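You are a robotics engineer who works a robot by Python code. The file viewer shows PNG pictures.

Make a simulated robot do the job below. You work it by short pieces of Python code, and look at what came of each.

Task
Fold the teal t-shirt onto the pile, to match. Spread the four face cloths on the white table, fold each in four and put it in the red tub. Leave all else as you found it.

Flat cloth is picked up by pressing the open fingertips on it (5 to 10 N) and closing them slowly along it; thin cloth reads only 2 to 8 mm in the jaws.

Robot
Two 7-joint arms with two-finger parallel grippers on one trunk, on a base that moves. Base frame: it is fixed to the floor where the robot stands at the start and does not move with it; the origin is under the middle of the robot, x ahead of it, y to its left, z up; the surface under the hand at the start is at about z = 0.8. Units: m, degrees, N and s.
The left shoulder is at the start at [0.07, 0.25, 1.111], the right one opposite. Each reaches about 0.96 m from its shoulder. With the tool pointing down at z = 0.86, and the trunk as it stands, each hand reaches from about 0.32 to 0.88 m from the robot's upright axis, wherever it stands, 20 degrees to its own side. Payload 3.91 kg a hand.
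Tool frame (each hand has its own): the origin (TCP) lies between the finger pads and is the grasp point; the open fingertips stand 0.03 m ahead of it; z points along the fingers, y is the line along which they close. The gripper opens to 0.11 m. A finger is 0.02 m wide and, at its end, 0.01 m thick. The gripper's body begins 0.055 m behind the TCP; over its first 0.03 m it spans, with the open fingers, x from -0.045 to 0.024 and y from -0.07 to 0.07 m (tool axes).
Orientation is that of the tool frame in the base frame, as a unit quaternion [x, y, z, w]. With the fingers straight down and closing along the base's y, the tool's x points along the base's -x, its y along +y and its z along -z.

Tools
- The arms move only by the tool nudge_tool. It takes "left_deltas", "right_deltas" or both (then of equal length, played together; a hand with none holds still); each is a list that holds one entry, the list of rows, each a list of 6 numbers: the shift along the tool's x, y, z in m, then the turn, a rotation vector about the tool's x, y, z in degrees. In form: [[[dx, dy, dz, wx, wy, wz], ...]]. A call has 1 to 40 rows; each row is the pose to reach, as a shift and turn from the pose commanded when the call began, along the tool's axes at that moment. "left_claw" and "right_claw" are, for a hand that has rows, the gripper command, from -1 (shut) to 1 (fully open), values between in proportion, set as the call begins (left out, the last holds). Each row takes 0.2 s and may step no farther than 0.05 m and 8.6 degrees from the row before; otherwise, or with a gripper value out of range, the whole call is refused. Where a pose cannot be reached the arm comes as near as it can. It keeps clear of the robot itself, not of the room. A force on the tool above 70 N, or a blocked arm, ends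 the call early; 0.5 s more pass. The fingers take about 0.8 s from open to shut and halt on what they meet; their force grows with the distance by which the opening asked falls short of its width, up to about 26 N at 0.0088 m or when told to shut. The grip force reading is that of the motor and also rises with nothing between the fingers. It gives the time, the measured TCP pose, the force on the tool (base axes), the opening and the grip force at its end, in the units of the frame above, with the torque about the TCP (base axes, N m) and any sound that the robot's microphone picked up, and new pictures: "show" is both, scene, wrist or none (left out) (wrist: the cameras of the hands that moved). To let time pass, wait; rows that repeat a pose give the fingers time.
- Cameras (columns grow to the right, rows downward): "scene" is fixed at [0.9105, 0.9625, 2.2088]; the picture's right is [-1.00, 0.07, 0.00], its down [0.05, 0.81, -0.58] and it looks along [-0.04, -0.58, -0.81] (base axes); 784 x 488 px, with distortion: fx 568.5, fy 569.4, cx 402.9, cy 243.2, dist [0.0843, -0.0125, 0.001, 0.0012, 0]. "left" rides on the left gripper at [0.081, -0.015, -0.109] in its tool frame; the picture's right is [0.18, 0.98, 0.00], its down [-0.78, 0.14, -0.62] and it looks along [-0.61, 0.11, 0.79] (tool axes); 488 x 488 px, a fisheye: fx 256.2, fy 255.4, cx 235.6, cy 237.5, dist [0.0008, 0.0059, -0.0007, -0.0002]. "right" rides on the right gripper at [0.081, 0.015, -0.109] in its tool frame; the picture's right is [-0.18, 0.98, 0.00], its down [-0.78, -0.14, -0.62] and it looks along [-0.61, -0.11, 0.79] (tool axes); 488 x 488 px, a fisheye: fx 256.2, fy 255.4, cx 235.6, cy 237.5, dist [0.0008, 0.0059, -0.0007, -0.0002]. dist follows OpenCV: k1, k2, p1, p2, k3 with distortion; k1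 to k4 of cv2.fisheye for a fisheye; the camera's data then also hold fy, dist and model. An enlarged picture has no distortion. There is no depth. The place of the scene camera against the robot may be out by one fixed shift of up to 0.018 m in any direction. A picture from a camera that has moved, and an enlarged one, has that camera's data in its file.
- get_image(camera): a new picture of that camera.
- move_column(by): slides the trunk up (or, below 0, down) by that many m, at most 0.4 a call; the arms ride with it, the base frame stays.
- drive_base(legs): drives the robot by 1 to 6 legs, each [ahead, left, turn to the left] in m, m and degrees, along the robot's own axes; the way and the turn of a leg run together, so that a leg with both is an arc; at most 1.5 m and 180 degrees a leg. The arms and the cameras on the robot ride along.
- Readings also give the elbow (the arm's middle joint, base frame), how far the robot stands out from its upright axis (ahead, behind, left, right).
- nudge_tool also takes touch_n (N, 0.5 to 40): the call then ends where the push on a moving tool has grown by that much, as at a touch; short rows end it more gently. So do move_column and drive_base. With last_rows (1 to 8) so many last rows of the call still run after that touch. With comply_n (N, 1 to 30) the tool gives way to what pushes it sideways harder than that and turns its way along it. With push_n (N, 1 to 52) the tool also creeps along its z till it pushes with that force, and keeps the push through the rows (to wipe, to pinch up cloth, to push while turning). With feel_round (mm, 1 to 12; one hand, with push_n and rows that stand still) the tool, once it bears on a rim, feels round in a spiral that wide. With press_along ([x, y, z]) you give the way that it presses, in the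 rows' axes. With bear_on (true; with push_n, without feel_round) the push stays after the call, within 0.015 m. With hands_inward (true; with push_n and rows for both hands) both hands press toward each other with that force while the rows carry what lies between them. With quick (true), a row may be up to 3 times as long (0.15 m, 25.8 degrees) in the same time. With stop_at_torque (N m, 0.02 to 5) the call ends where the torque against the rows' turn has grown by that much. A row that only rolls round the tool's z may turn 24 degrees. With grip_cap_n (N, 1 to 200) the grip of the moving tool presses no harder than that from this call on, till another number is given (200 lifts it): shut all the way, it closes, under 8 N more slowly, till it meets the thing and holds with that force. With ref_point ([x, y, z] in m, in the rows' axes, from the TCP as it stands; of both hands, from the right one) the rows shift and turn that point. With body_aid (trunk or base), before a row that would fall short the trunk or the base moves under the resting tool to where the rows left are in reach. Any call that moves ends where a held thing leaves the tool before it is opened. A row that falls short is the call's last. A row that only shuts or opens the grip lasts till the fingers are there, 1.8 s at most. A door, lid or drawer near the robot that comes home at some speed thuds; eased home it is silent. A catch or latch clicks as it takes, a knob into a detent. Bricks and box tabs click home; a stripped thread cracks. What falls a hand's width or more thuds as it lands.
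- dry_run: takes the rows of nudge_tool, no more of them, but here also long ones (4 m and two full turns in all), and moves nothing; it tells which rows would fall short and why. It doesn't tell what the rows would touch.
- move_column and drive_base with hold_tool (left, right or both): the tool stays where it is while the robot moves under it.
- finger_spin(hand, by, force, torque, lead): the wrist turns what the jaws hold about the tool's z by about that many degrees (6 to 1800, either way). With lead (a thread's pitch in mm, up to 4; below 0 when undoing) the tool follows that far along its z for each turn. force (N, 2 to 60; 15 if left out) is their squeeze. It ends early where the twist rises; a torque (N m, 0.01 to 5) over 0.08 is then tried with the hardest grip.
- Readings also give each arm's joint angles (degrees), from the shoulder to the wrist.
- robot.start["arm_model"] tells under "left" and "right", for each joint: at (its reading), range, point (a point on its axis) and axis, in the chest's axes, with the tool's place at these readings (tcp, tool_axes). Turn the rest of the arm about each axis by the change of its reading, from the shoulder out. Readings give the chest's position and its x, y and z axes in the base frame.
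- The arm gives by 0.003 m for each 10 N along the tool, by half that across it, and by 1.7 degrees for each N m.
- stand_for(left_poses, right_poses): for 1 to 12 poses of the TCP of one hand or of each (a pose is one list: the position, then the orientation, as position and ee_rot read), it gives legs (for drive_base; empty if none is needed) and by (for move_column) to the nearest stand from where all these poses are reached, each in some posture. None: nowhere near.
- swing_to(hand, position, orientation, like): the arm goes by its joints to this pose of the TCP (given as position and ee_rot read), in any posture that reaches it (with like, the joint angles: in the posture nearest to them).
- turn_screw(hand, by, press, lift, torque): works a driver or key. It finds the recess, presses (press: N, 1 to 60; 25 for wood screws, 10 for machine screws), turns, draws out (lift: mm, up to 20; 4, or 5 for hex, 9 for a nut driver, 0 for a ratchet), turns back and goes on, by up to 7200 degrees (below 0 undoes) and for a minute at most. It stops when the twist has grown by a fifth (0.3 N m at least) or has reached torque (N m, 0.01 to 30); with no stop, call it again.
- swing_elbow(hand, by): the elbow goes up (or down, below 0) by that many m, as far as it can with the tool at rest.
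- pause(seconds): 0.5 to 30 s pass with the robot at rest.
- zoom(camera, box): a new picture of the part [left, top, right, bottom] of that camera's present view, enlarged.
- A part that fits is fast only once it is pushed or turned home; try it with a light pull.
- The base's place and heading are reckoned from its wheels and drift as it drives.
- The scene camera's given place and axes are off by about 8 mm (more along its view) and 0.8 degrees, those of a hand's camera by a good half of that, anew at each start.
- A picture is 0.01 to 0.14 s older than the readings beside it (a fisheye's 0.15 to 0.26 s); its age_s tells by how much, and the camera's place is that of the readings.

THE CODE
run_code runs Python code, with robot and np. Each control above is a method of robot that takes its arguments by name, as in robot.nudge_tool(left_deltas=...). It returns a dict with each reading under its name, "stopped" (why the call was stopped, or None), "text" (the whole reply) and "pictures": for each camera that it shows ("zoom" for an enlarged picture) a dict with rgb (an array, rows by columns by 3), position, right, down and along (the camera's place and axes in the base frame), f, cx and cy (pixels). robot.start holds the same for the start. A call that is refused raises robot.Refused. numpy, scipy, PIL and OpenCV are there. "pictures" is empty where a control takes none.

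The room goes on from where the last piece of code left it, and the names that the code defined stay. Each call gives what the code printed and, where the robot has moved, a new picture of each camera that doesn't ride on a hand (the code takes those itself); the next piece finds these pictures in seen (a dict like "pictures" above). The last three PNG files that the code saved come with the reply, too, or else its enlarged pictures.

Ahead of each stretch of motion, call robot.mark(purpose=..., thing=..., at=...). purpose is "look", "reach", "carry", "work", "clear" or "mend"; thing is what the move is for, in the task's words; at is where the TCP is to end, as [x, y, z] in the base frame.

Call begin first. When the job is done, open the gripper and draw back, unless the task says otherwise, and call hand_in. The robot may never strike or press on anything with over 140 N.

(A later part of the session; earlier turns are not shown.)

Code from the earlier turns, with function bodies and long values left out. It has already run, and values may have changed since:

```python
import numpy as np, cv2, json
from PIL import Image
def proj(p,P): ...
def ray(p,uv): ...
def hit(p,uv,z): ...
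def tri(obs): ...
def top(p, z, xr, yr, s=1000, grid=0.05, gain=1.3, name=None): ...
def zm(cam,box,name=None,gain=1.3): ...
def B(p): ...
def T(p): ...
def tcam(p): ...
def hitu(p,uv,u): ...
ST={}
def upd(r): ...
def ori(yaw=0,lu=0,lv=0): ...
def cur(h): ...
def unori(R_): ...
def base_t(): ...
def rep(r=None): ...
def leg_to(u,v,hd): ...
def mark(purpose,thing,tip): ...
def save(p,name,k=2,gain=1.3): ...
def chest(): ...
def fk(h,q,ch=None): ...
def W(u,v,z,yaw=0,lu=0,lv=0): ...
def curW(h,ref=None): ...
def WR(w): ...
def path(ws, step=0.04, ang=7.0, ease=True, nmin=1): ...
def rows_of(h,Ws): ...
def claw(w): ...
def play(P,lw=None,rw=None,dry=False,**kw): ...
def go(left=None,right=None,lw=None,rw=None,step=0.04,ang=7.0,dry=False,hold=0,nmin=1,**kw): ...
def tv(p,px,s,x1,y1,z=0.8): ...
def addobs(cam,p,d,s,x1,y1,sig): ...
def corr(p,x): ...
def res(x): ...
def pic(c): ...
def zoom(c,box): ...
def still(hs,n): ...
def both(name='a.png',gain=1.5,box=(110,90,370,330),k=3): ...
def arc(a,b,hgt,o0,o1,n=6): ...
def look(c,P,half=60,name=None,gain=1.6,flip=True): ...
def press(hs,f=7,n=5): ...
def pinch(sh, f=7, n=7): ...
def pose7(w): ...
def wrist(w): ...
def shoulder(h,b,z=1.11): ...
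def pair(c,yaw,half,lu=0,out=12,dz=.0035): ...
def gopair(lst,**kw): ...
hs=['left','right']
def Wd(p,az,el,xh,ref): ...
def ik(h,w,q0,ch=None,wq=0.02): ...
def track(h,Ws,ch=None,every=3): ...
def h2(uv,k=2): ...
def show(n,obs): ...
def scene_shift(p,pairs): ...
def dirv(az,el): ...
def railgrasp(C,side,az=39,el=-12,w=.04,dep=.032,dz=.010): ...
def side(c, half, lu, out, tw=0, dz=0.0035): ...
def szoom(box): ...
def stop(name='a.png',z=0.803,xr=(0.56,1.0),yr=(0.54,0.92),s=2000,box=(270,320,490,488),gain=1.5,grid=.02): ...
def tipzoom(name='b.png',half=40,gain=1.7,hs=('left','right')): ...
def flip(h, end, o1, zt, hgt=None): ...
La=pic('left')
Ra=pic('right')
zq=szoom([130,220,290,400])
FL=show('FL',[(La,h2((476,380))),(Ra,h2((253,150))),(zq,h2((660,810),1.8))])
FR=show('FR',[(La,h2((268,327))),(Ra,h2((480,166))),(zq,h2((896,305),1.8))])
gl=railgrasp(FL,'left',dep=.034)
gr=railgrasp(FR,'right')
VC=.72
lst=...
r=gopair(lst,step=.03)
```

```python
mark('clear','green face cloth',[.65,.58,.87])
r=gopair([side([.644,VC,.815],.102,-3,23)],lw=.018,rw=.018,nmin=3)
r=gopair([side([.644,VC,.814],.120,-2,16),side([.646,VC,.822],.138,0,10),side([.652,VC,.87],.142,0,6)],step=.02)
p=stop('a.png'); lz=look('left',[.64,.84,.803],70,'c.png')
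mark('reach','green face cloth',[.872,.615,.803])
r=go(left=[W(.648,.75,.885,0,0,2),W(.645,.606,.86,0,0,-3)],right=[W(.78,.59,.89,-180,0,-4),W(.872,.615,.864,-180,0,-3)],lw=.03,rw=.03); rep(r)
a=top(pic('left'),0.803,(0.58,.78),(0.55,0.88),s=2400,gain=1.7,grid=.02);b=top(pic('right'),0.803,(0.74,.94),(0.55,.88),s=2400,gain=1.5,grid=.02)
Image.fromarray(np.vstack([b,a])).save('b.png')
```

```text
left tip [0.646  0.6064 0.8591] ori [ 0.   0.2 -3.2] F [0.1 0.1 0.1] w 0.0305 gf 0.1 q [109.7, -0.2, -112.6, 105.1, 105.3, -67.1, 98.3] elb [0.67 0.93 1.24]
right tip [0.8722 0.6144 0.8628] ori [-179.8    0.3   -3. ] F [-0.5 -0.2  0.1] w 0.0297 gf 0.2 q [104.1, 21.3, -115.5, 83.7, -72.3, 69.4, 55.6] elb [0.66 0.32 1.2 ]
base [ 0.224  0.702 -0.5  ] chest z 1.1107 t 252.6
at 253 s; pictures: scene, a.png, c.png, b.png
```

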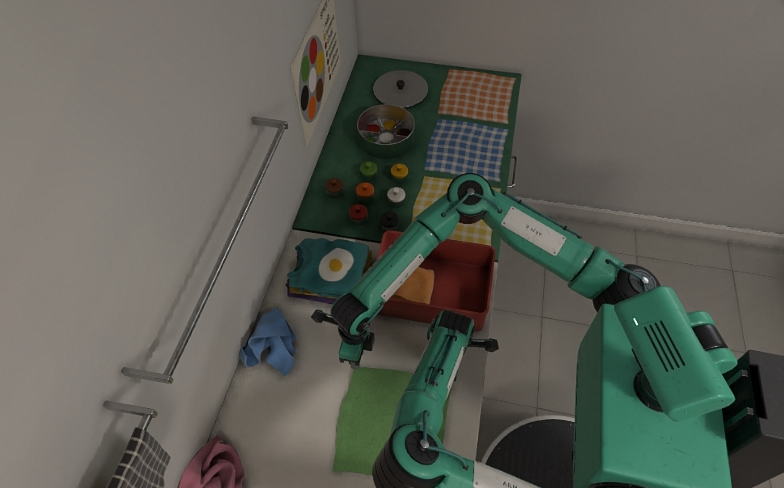

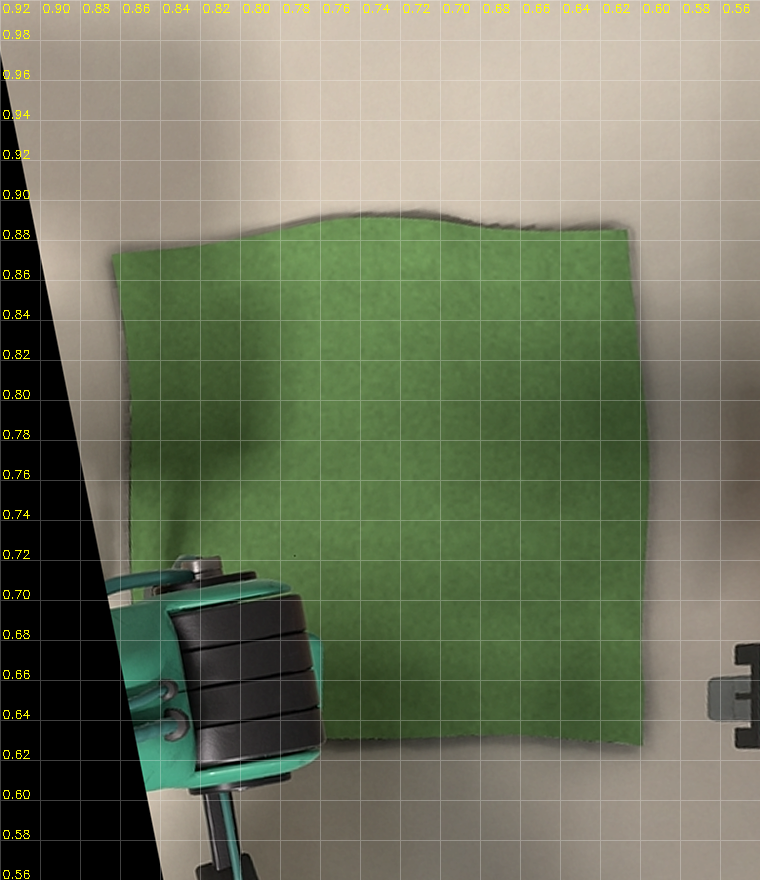

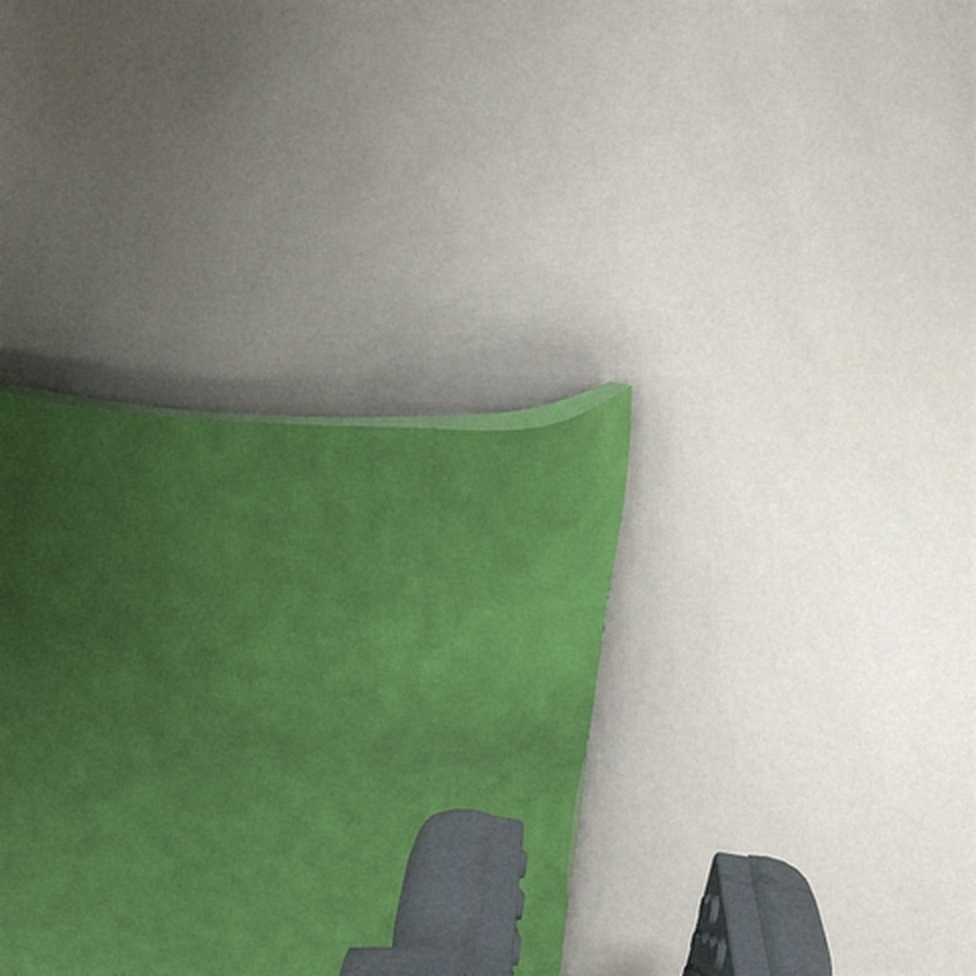

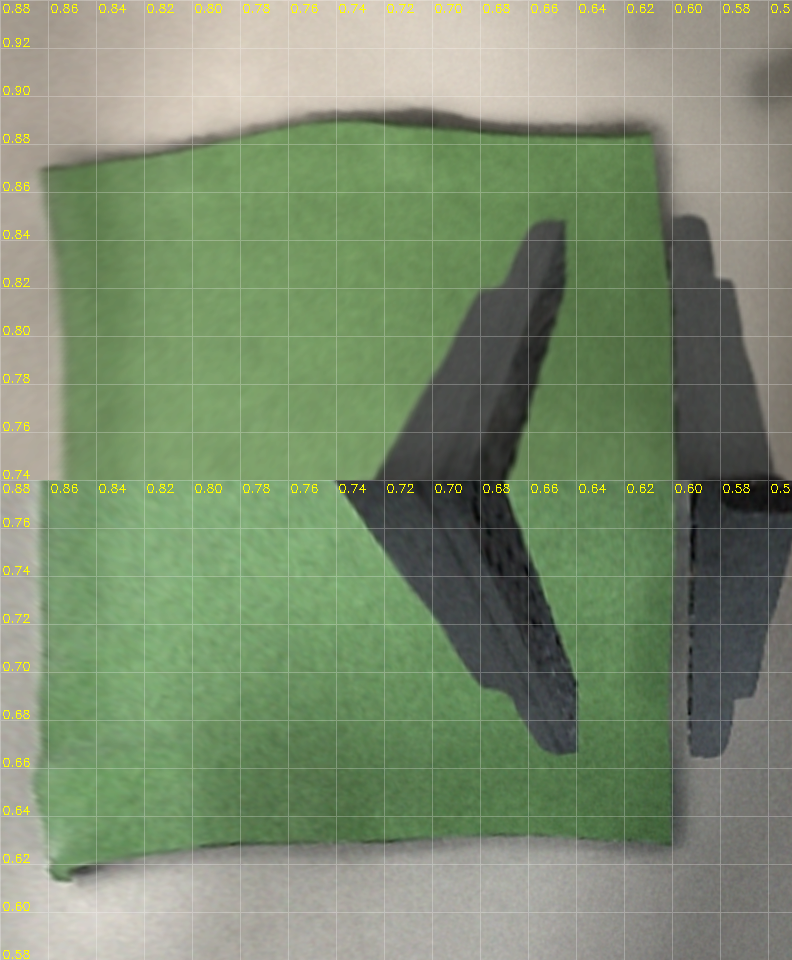

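```python
r=go(left=[W(.642,.611,.806,0,0,-3)],right=[W(.870,.618,.810,-180,0,-3)],step=.03)
r=press(hs,f=6,n=4)
mark('work','green face cloth',[.858,.826,.819])
r=pinch({'left':[0,.008],'right':[0,.008]},f=6,n=5); rep(r); tipzoom('c.png')
if min(ST['left_grip_width'],ST['right_grip_width'])>.002:
    lwp=flip('left',[.633,.818],[0,0,24],.815); rwp=flip('right',[.859,.827],[-180,-5,22],.819)
    r=go(left=lwp,right=rwp,dry=True)
    if 'short' not in r['text']:
        r=go(left=lwp,right=rwp,step=.025); rep(r); both('a.png',box=(30,30,450,330),k=1.9)
        a=top(pic('left'),0.804,(0.58,.78),(0.70,0.9),s=3500,gain=1.7,grid=.02);b=top(pic('right'),0.804,(0.74,.94),(0.70,.9),s=3500,gain=1.5,grid=.02)
        Image.fromarray(np.hstack([a,b])).save('b.png')
```

```text
left tip [0.6424 0.6195 0.8013] ori [ 0.2 -0.2 -3.1] F [0.8 0.4 7.3] w 0.0042 gf 26.4 q [105.6, -0.9, -118.1, 106.1, 99.0, -62.2, 101.1] elb [0.68 0.93 1.21]
right tip [0.8705 0.6281 0.8051] ori [ 1.799e+02 -1.000e-01 -3.100e+00] F [-0.7  1.   6.4] w 0.0042 gf 25.6 q [99.1, 19.0, -117.1, 82.1, -75.8, 65.0, 57.5] elb [0.67 0.34 1.16]
base [ 0.224  0.702 -0.5  ] chest z 1.1115 t 257.6
9 rows: every row is in reach
left tip [0.6332 0.8168 0.8121] ori [-0.2 -0.1 24.3] F [-0.1 -0.2  0.2] w 0.0042 gf 25.7 q [102.2, 49.1, -122.4, 131.5, 84.4, -43.4, 80.1] elb [0.57 1.24 1.16]
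right tip [0.8597 0.8264 0.8148] ori [179.8  -4.8  22.5] F [-0.6  0.3  1.2] w 0.0042 gf 25.7 q [93.4, -19.8, -116.4, 47.7, -82.8, 90.4, 65.4] elb [0.66 0.6  1.13]
base [ 0.224  0.702 -0.5  ] chest z 1.1121 t 261.6
at 262 s; pictures: scene, c.png, a.png, b.png
```

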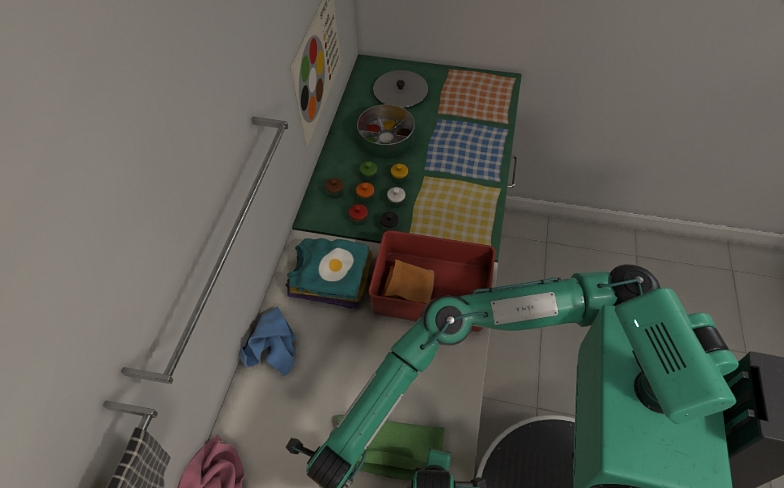

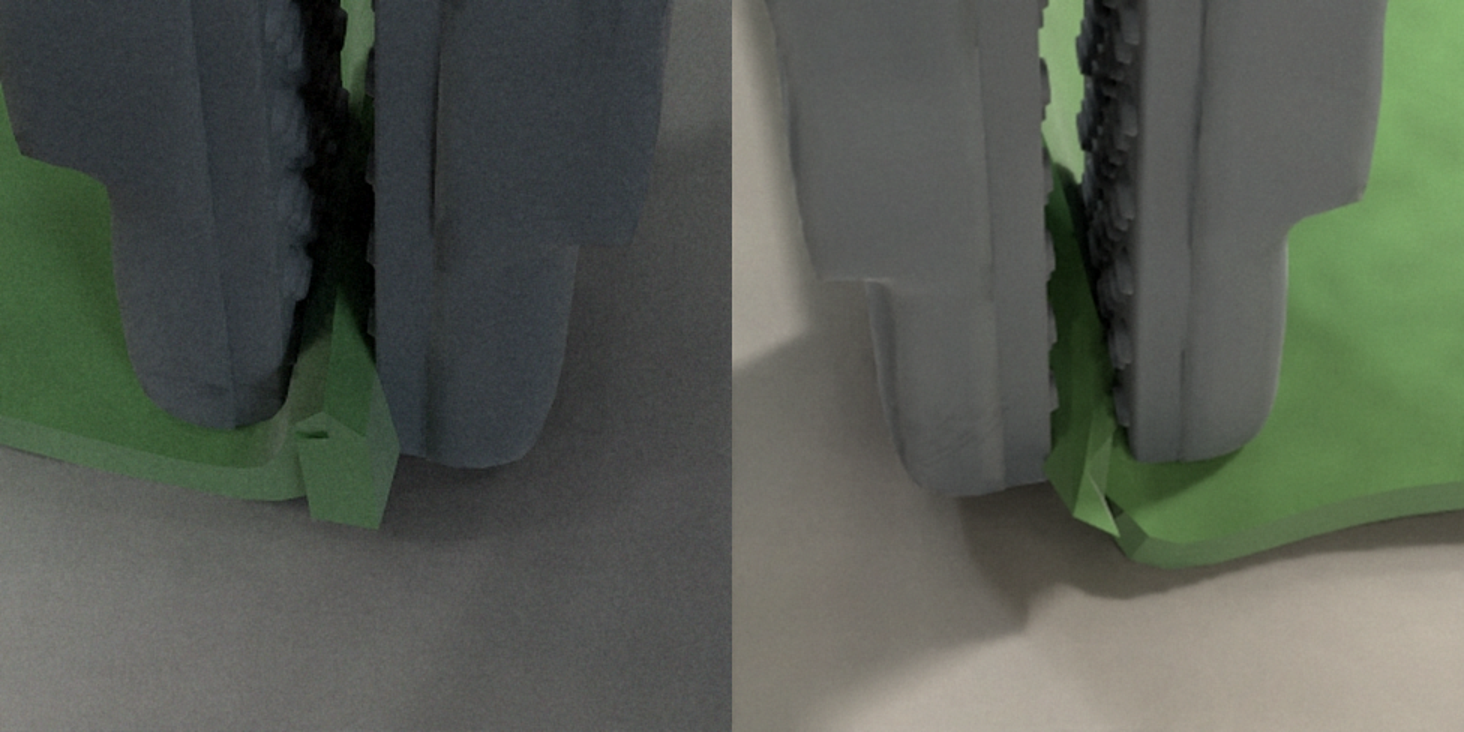

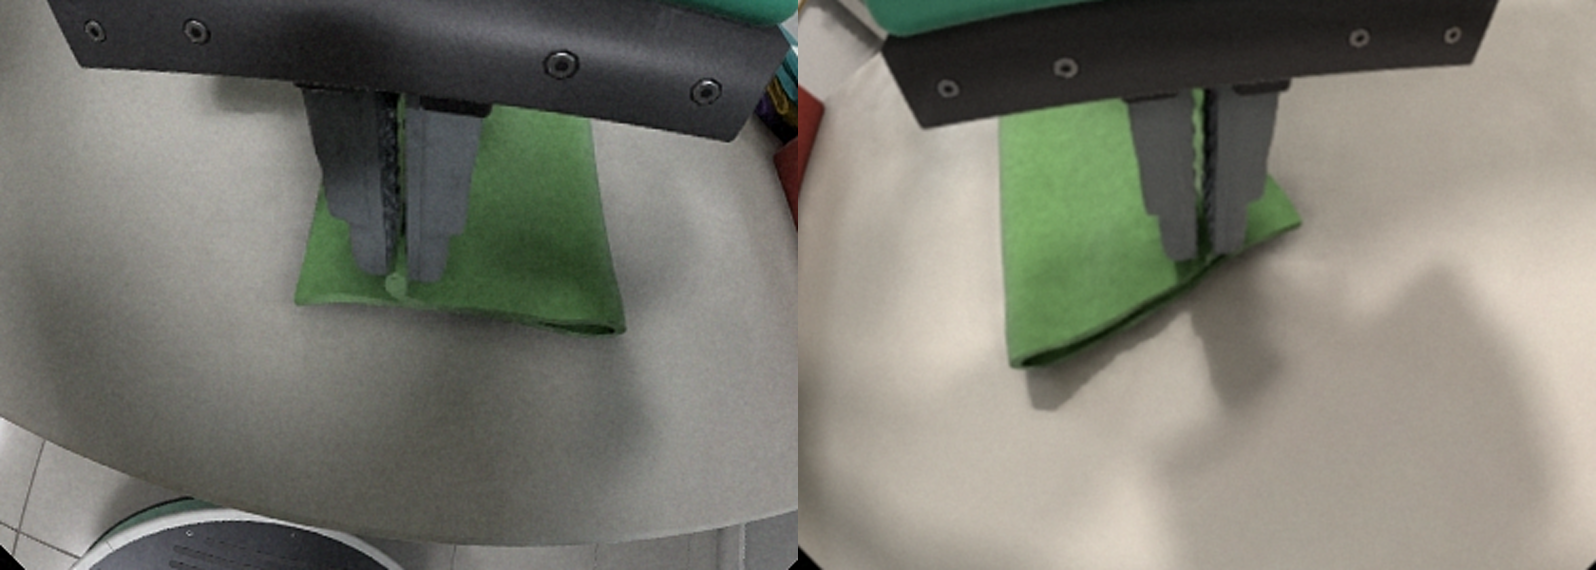

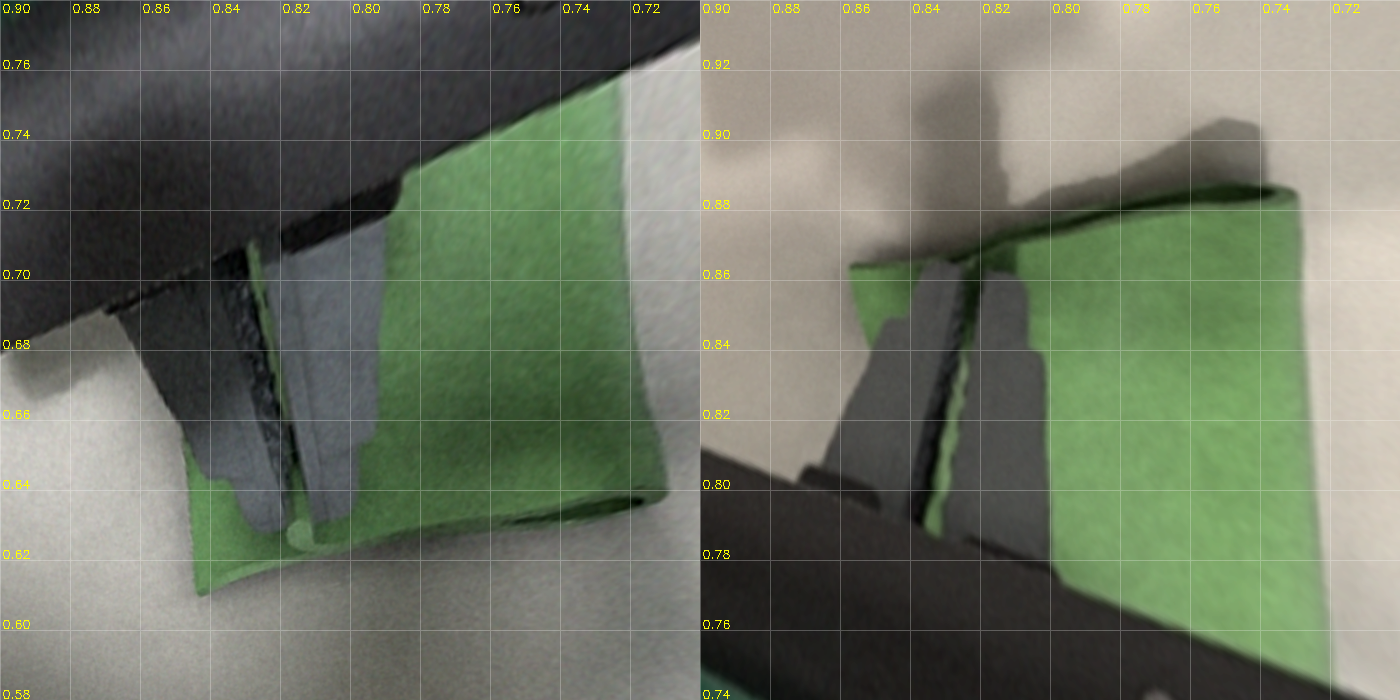

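```python
def release1(l,r_,yl=0,yr=-180):
    r=go(left=[W(l[0],l[1]+.001,.813,yl,0,16)],right=[W(r_[0],r_[1]+.001,.8165,yr,-5,15)],lw=.016,rw=.016,nmin=3)
    return [W(l[0],l[1]+.02,.812,yl,0,8),W(l[0],l[1]+.04,.816,yl,0,5),W(l[0],l[1]+.055,.85,yl-10,0,7)],[W(r_[0],r_[1]+.02,.8155,yr,-5,7),W(r_[0],r_[1]+.04,.8195,yr,-5,2),W(r_[0]-.008,r_[1]+.03,.86,yr+8,-5,-2)]
mark('clear','green face cloth',[.85,.86,.86])
a,b=release1([.633,.817],[.859,.827]); r=go(left=a,right=b,step=.018)
mark('reach','green face cloth',[.64,.735,.805])
r=go(left=[W(.633,.868,.875,-48,0,16),W(.628,.835,.855,-86,-5,20)],right=[W(.78,.725,.885,-133,-4,-14),W(.64,.722,.858,-86,-5,-20)],lw=.032,rw=.032); rep(r)
def strip(name='b.png',xr=(0.58,.92),yr=(0.68,0.89),z=.806):
    a=top(pic('left'),z,xr,yr,s=2500,gain=1.7,grid=.02);b=top(pic('right'),z,xr,yr,s=2500,gain=1.5,grid=.02)
    c=top(szoom((290,370,480,488)),z,xr,yr,s=2500,gain=1.5,grid=.02)
    Image.fromarray(np.hstack([a,b,c])).save(name)
strip()
```

```text
left tip [0.6281 0.8356 0.854 ] ori [-85.9  -5.   19.9] F [-0.4 -0.1  0.4] w 0.0322 gf 0.0 q [109.2, 51.7, -121.5, 137.0, 82.9, -50.1, -1.0] elb [0.55 1.25 1.19]
right tip [0.6396 0.7219 0.8587] ori [-86.2  -5.  -20. ] F [0.4 0.  0. ] w 0.0322 gf 0.0 q [97.2, 26.6, -105.0, 126.2, -101.2, 57.9, 8.3] elb [0.65 0.29 1.15]
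base [ 0.224  0.702 -0.5  ] chest z 1.1108 t 268.7
at 269 s; pictures: scene, b.png
```

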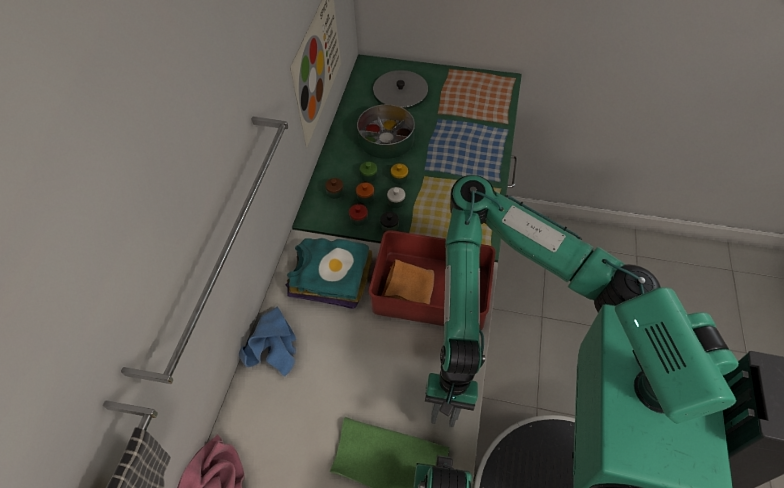

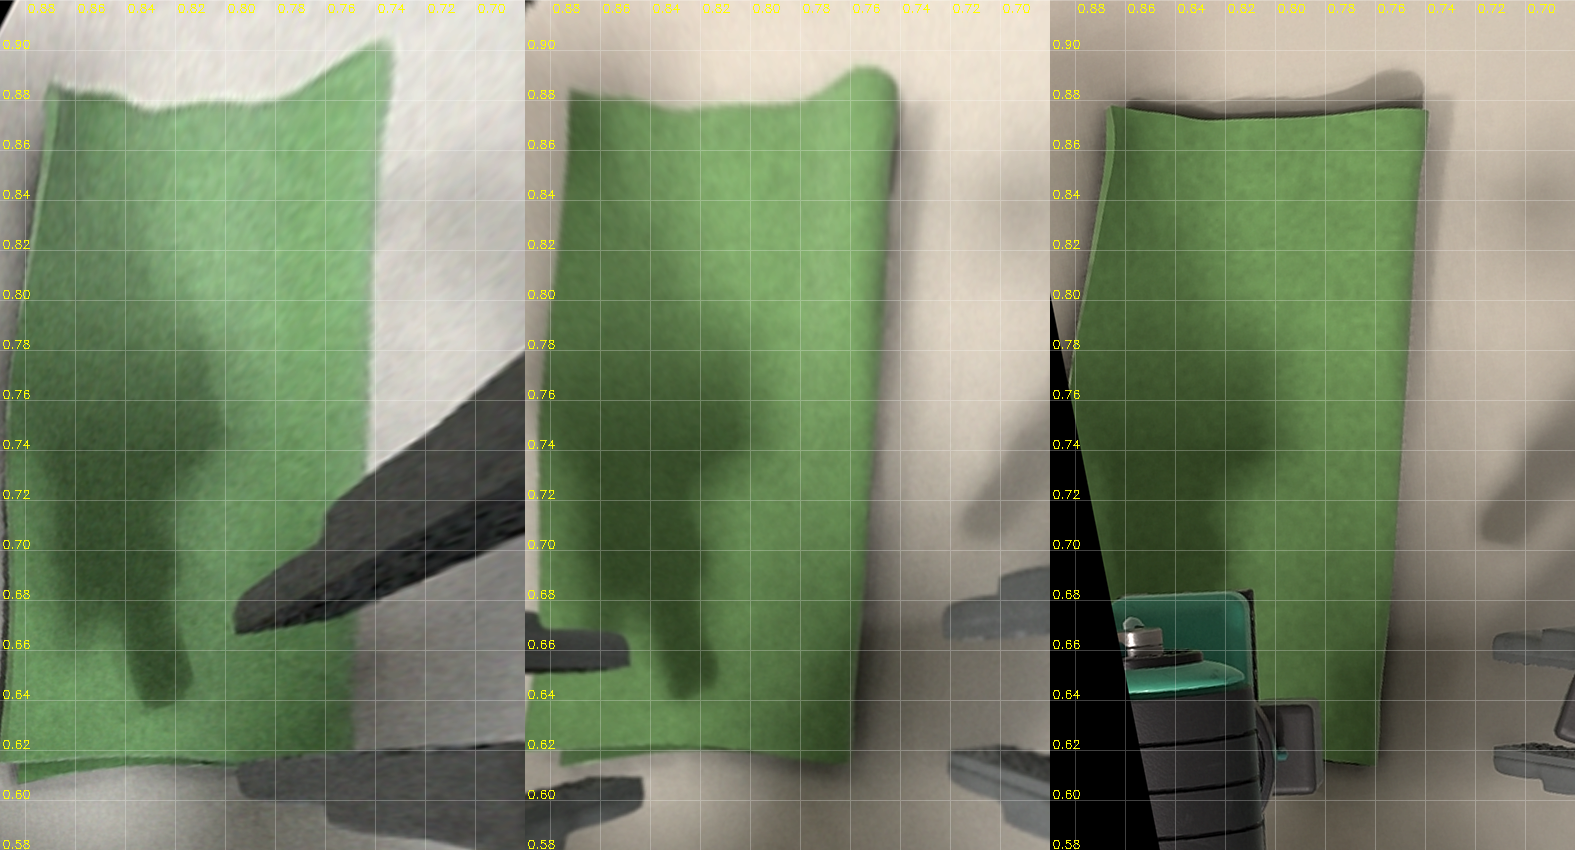

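```python
r=go(left=[W(.627,.866,.835,-93,-5,20),W(.626,.866,.811,-94,-5,20)],right=[W(.63,.765,.838,-93,-5,-20),W(.627,.773,.814,-94,-5,-20)],step=.03)
r=press(hs,f=6,n=4)
mark('work','green face cloth',[.839,.755,.826])
r=pinch({'left':[.008,0],'right':[.008,0]},f=6,n=5); rep(r); tipzoom('c.png')
p=stop('a.png',z=.806,xr=(0.58,.92),yr=(0.7,0.9),s=2500,box=(290,370,480,488))
```

```text
left tip [0.6349 0.8632 0.8054] ori [-94.2  -5.2  20.3] F [-0.2  0.6  5.6] w 0.0056 gf 17.2 q [102.6, 55.8, -124.0, 134.6, 76.1, -47.6, -13.6] elb [0.53 1.27 1.15]
right tip [0.6363 0.7762 0.8075] ori [-93.7  -5.3 -20.1] F [ 1.2 -0.7  6.4] w 0.0078 gf 18.0 q [90.6, 17.5, -106.6, 120.1, -109.5, 57.5, 21.5] elb [0.67 0.35 1.11]
base [ 0.224  0.702 -0.5  ] chest z 1.1109 t 276.2
at 276 s; pictures: scene, c.png, a.png
```

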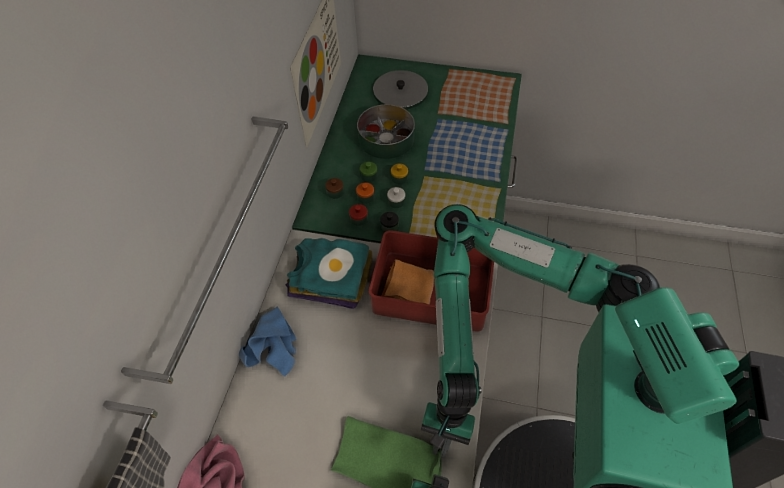

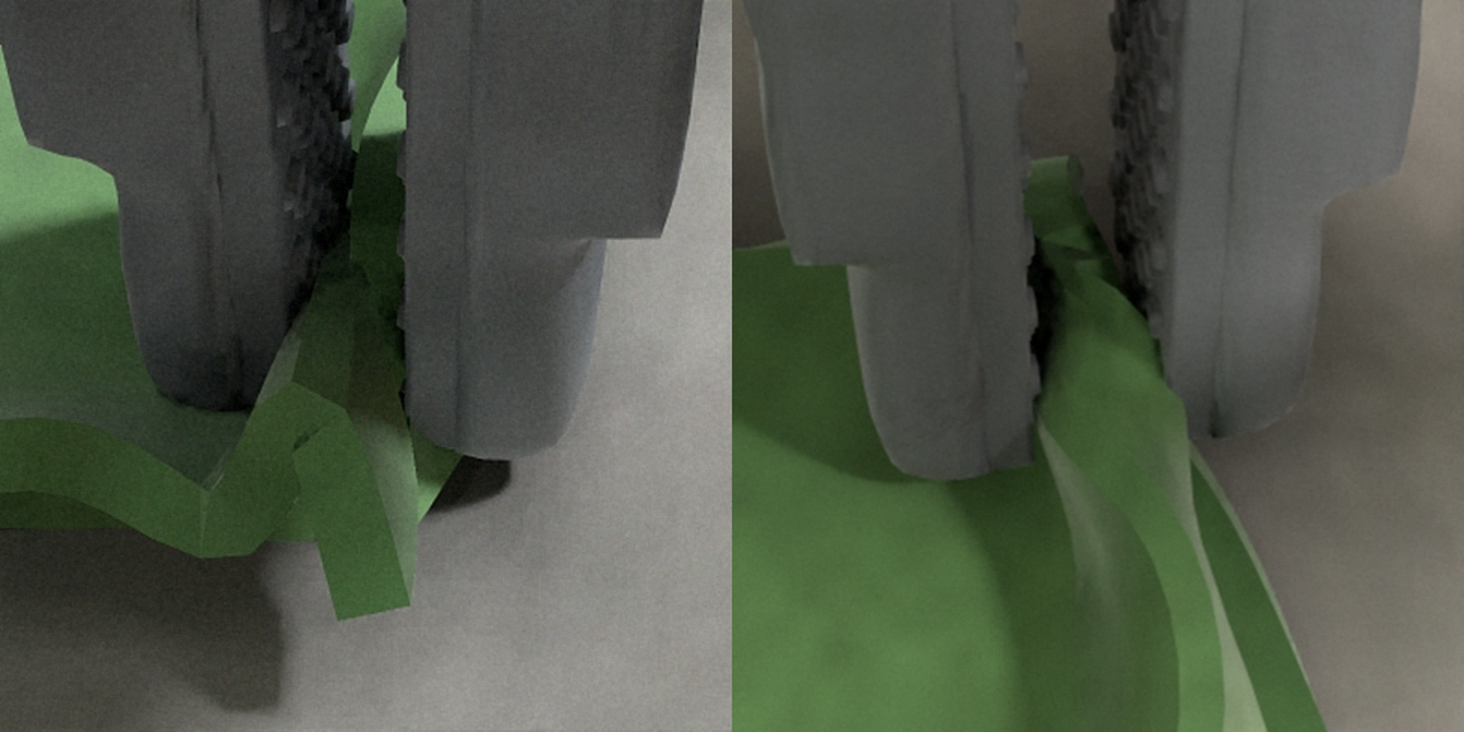

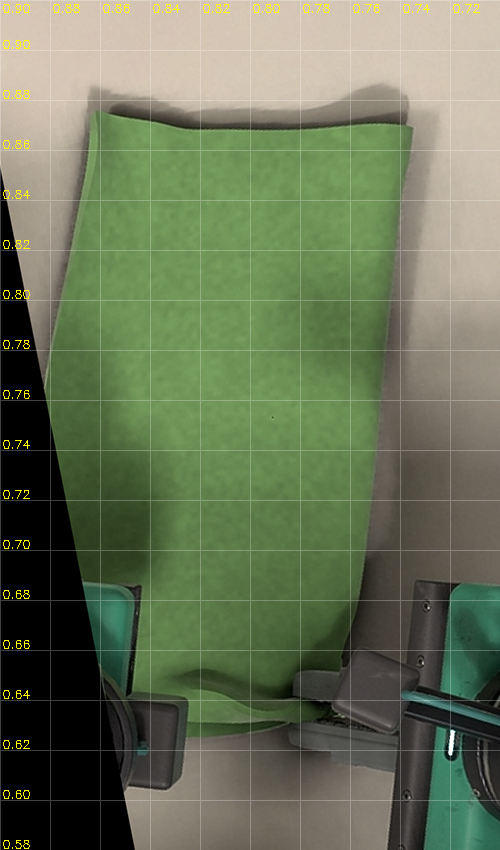

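```python
r=go(left=[W(.641,.863,.84,-94,-3,20)],right=[W(.642,.776,.842,-94,-3,-20)],step=.02); rep(r); both('a.png',box=(30,30,450,330),k=1.9)
```

```text
left tip [0.6401 0.863  0.838 ] ori [-93.8  -3.1  19.8] F [-0.3 -0.5  0.3] w 0.0056 gf 16.2 q [106.4, 56.0, -121.2, 134.0, 86.0, -51.2, -17.8] elb [0.53 1.27 1.17]
right tip [0.6416 0.7762 0.8398] ori [-94.2  -2.7 -20. ] F [ 0.1 -0.1 -0.6] w 0.0045 gf 8.3 q [93.1, 18.5, -103.2, 119.2, -100.9, 58.9, 17.3] elb [0.67 0.34 1.13]
base [ 0.224  0.702 -0.5  ] chest z 1.1108 t 277.1
at 277 s; pictures: scene, a.png
```

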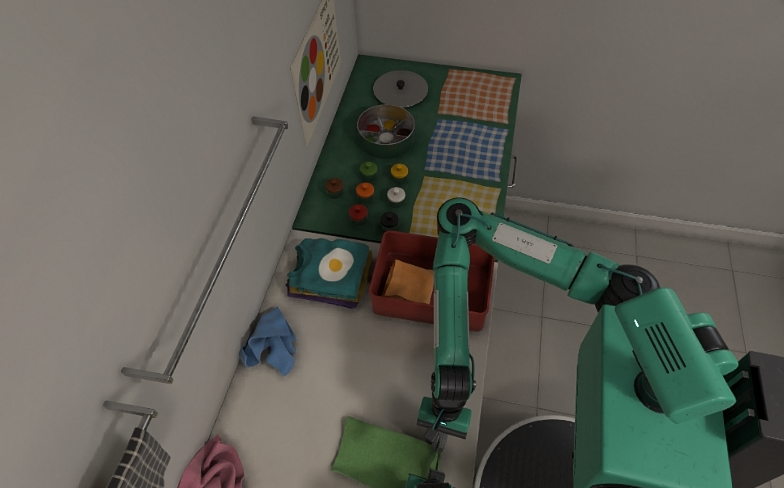

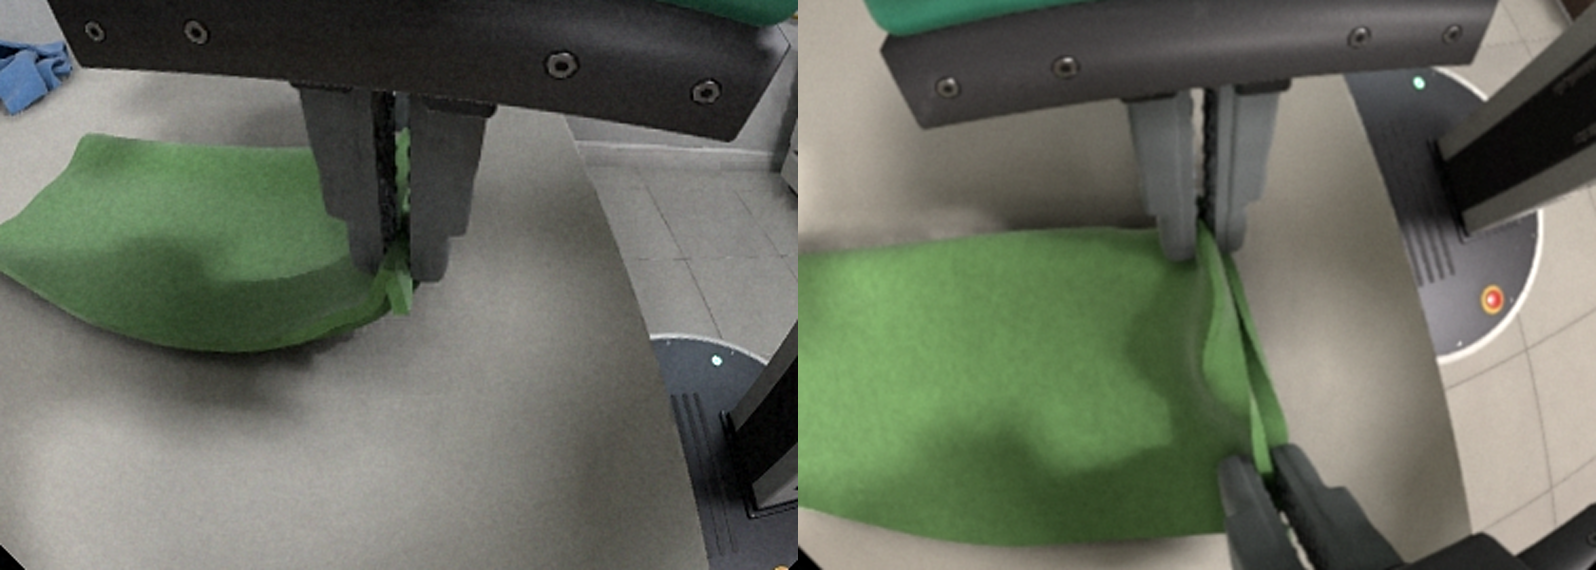

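```python
mark('mend','green face cloth',[.635,.776,.81])
r=go(left=[W(.632,.863,.814,-94,-2,20)],right=[W(.633,.776,.816,-94,-2,-20)],step=.02)
r=go(left=[W(.634,.866,.83,-94,0,20)],right=[W(.636,.773,.833,-94,0,-20)],lw=.042,rw=.042,step=.006); rep(r); strip(); both('a.png')
```

```text
left tip [0.6332 0.8656 0.8299] ori [-93.8   0.1  19.8] F [-0.  -0.2  0.1] w 0.0423 gf 0.1 q [105.3, 55.8, -122.4, 132.7, 88.9, -50.7, -20.6] elb [0.53 1.27 1.17]
right tip [0.6366 0.7724 0.8323] ori [-94.2  -0.  -20.1] F [ 0.2 -0.3 -0.5] w 0.0423 gf 0.0 q [91.9, 19.0, -104.0, 118.5, -99.0, 57.6, 15.1] elb [0.67 0.34 1.12]
base [ 0.224  0.702 -0.5  ] chest z 1.1151 t 279.3
at 279 s; pictures: scene, b.png, a.png
```

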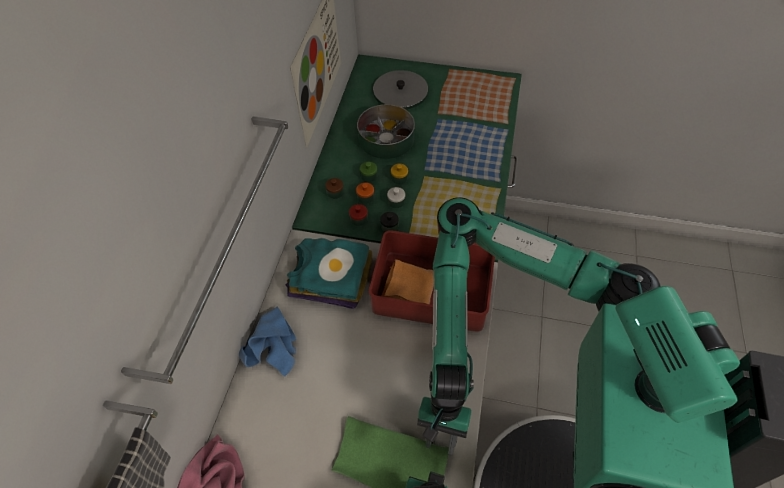

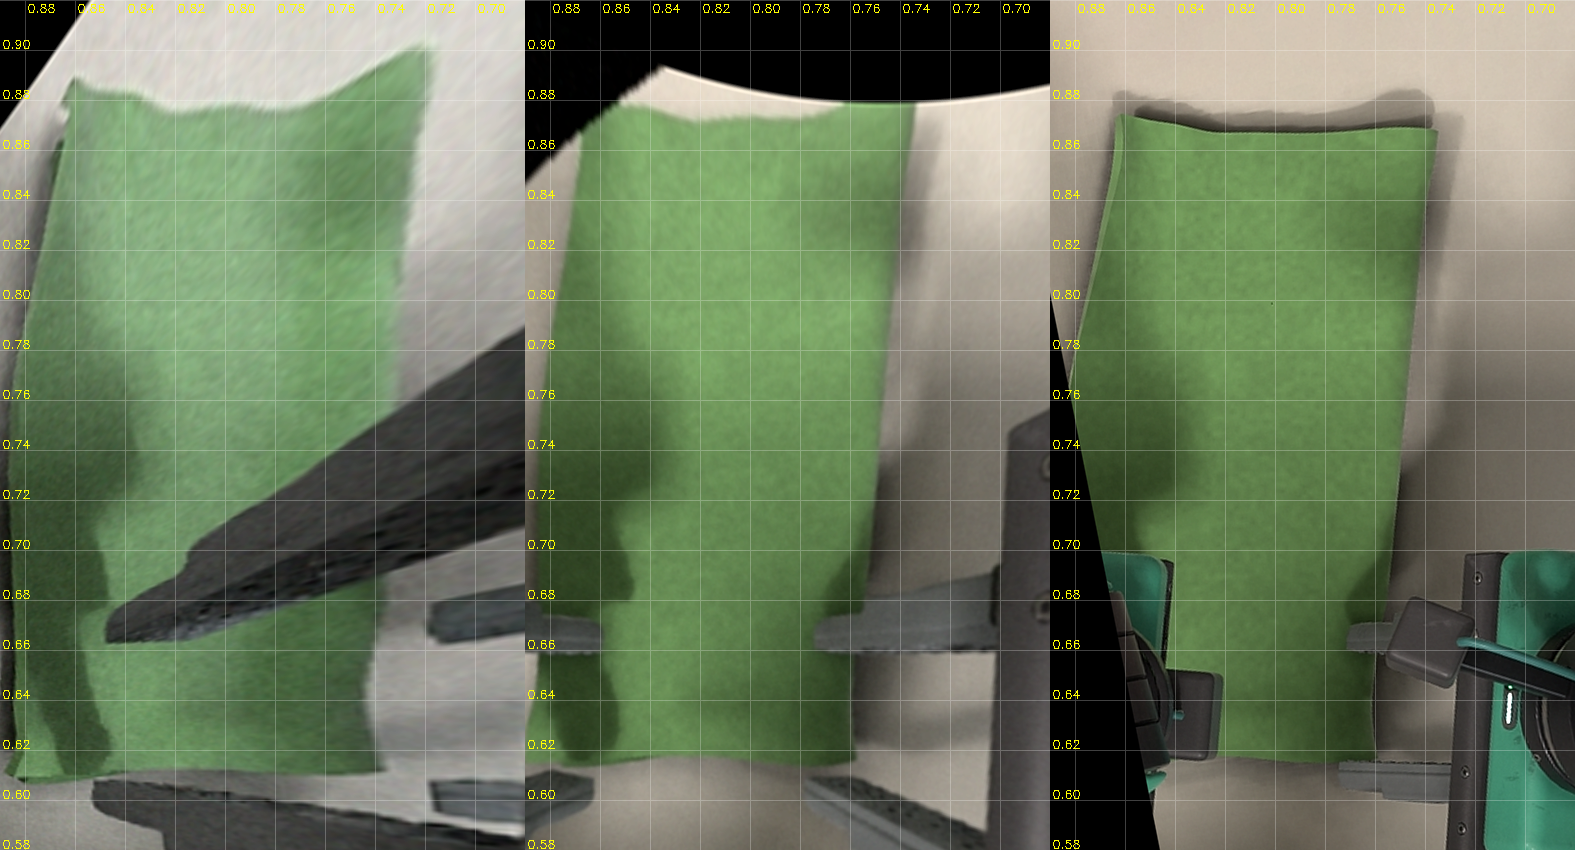

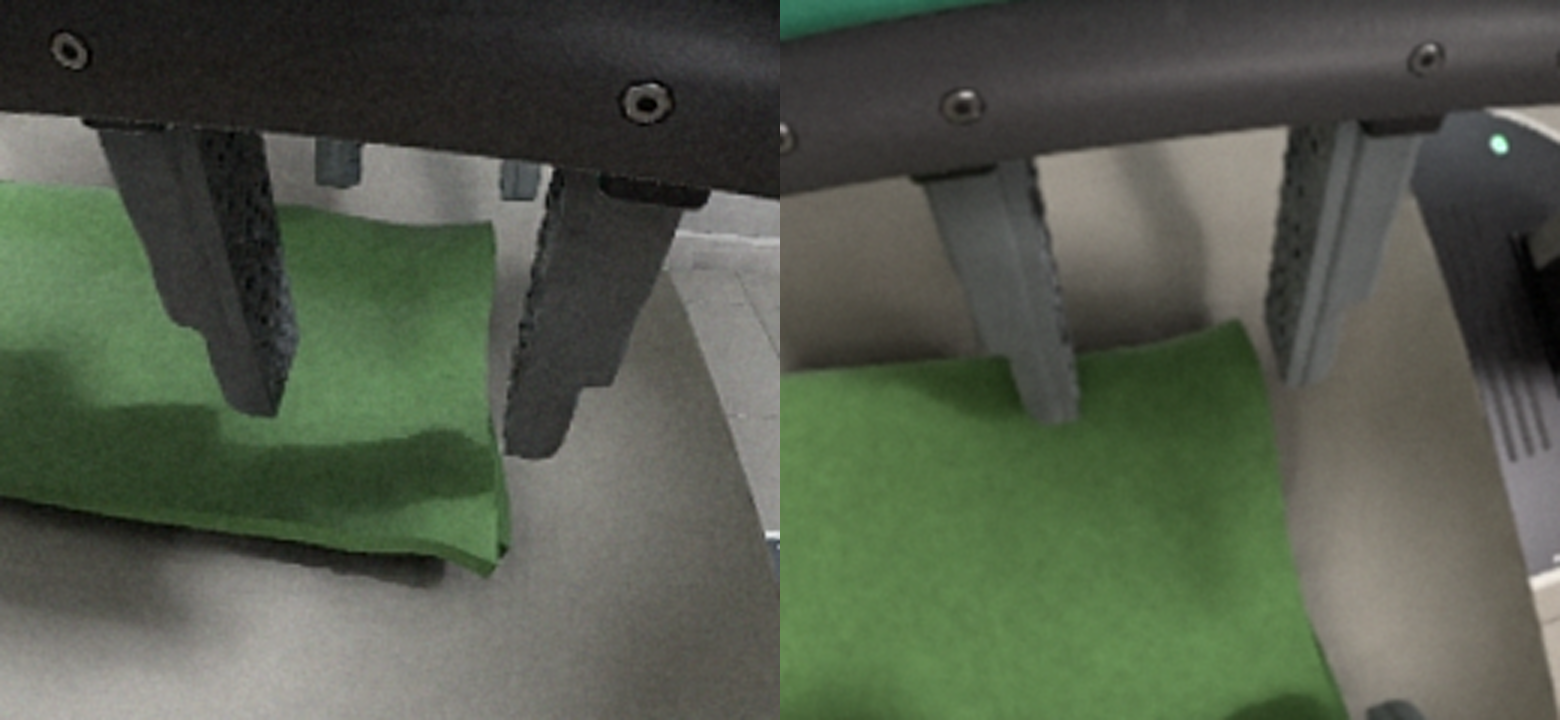

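```python
r=go(left=[W(.6395,.866,.813,-94,0,20)],right=[W(.644,.773,.816,-94,0,-20)],step=.02)
r=press(hs,f=7,n=4)
mark('work','green face cloth',[.815,.755,.826])
r=pinch({'left':[.012,-.001],'right':[.012,-.001]},f=7,n=7); rep(r); tipzoom('c.png')
p=stop('a.png',z=.806,xr=(0.58,.92),yr=(0.7,0.9),s=2500,box=(290,370,480,488))
```

```text
left tip [0.6521 0.862  0.8066] ori [-94.2  -0.   20.6] F [1.4 0.2 7.2] w 0.0084 gf 24.9 q [101.6, 54.0, -122.1, 128.6, 87.7, -48.5, -22.9] elb [0.54 1.26 1.16]
right tip [0.6548 0.7761 0.8093] ori [-94.    0.2 -19.9] F [ 0.2 -0.   6.8] w 0.0056 gf 16.2 q [89.4, 18.4, -105.0, 114.4, -99.6, 56.6, 11.4] elb [0.67 0.34 1.11]
base [ 0.224  0.702 -0.5  ] chest z 1.1154 t 285.8
at 286 s; pictures: scene, c.png, a.png
```

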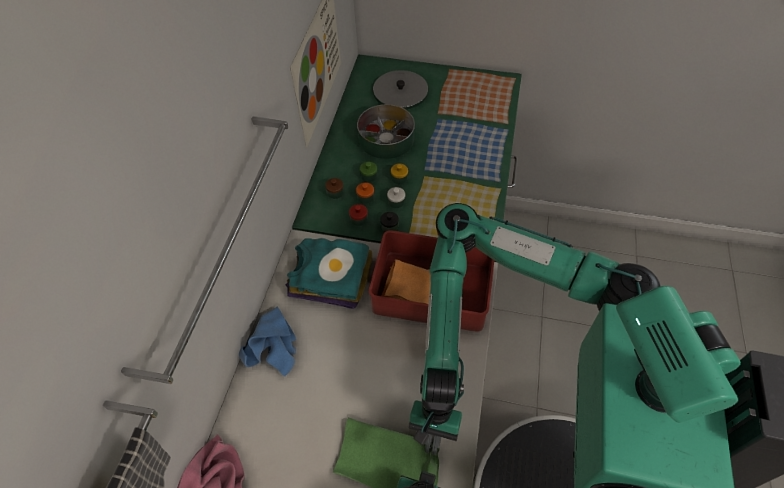

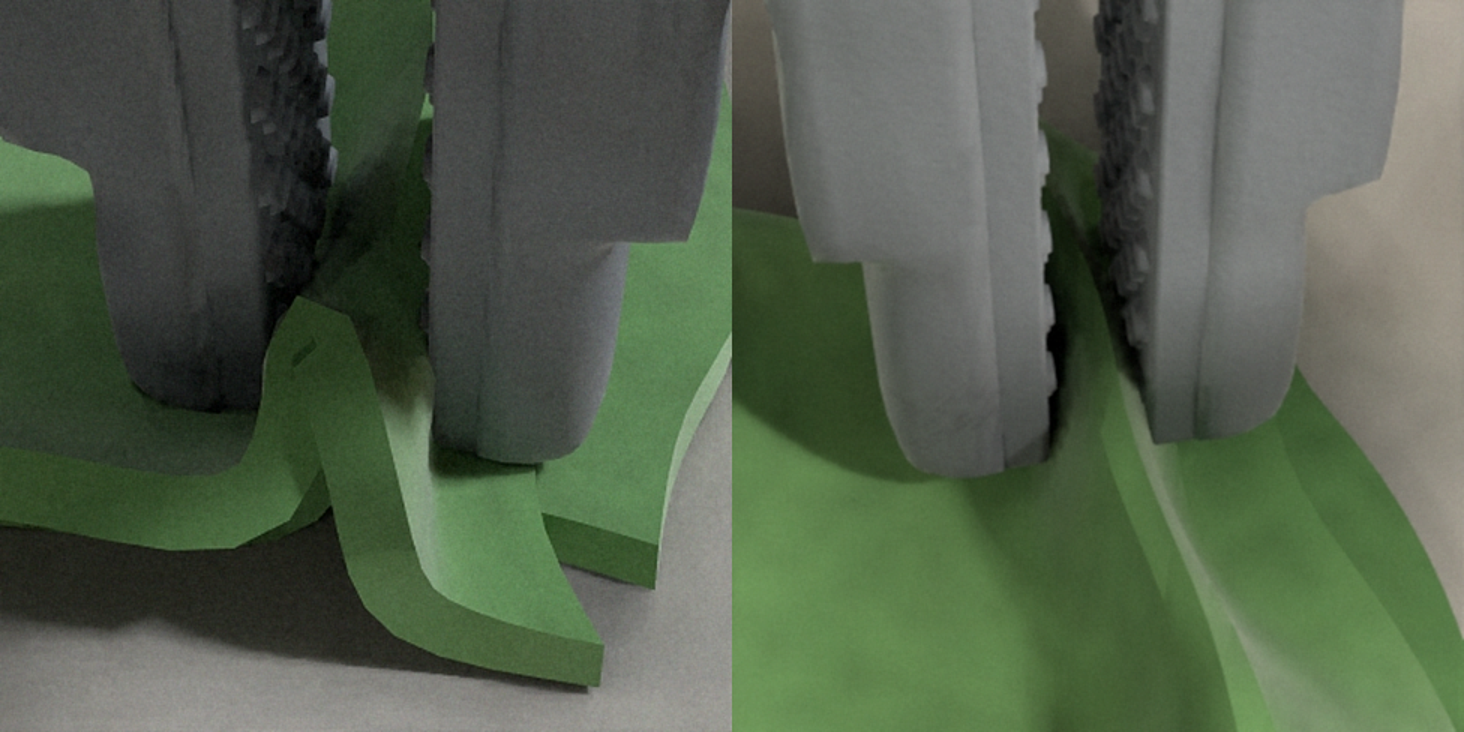

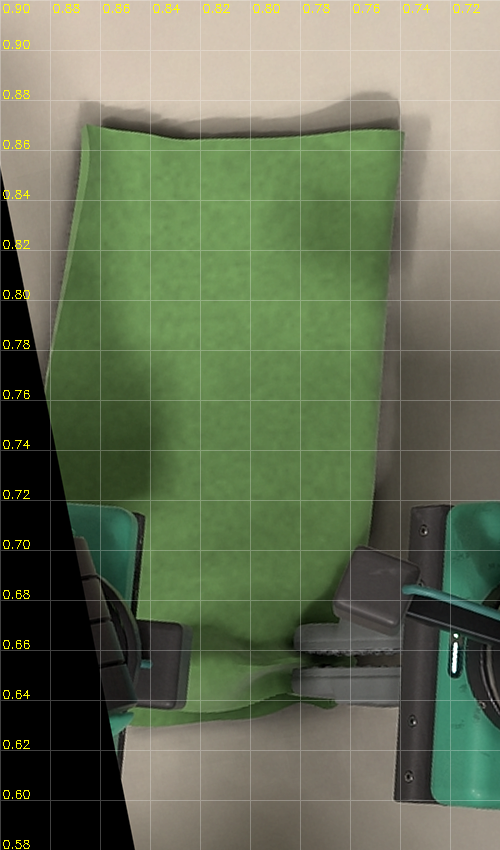

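```python
r=go(left=[W(.662,.860,.85,-94,3,20)],right=[W(.664,.774,.852,-94,3,-20)],step=.02); rep(r); both('a.png',box=(30,30,450,330),k=1.9); tipzoom('c.png',half=60)
```

```text
left tip [0.6612 0.8596 0.848 ] ori [-93.8   3.1  19.8] F [ 0.1 -0.5 -0.2] w 0.0078 gf 24.0 q [105.1, 53.5, -118.1, 126.7, 98.6, -54.6, -26.9] elb [0.54 1.26 1.17]
right tip [0.6646 0.774  0.849 ] ori [-94.    2.8 -19.9] F [ 0.  -0.1 -0.5] w 0.0042 gf 25.6 q [91.9, 19.5, -101.1, 113.0, -90.7, 59.7, 6.4] elb [0.67 0.33 1.12]
base [ 0.224  0.702 -0.5  ] chest z 1.1154 t 287.2
at 287 s; pictures: scene, a.png, c.png
```

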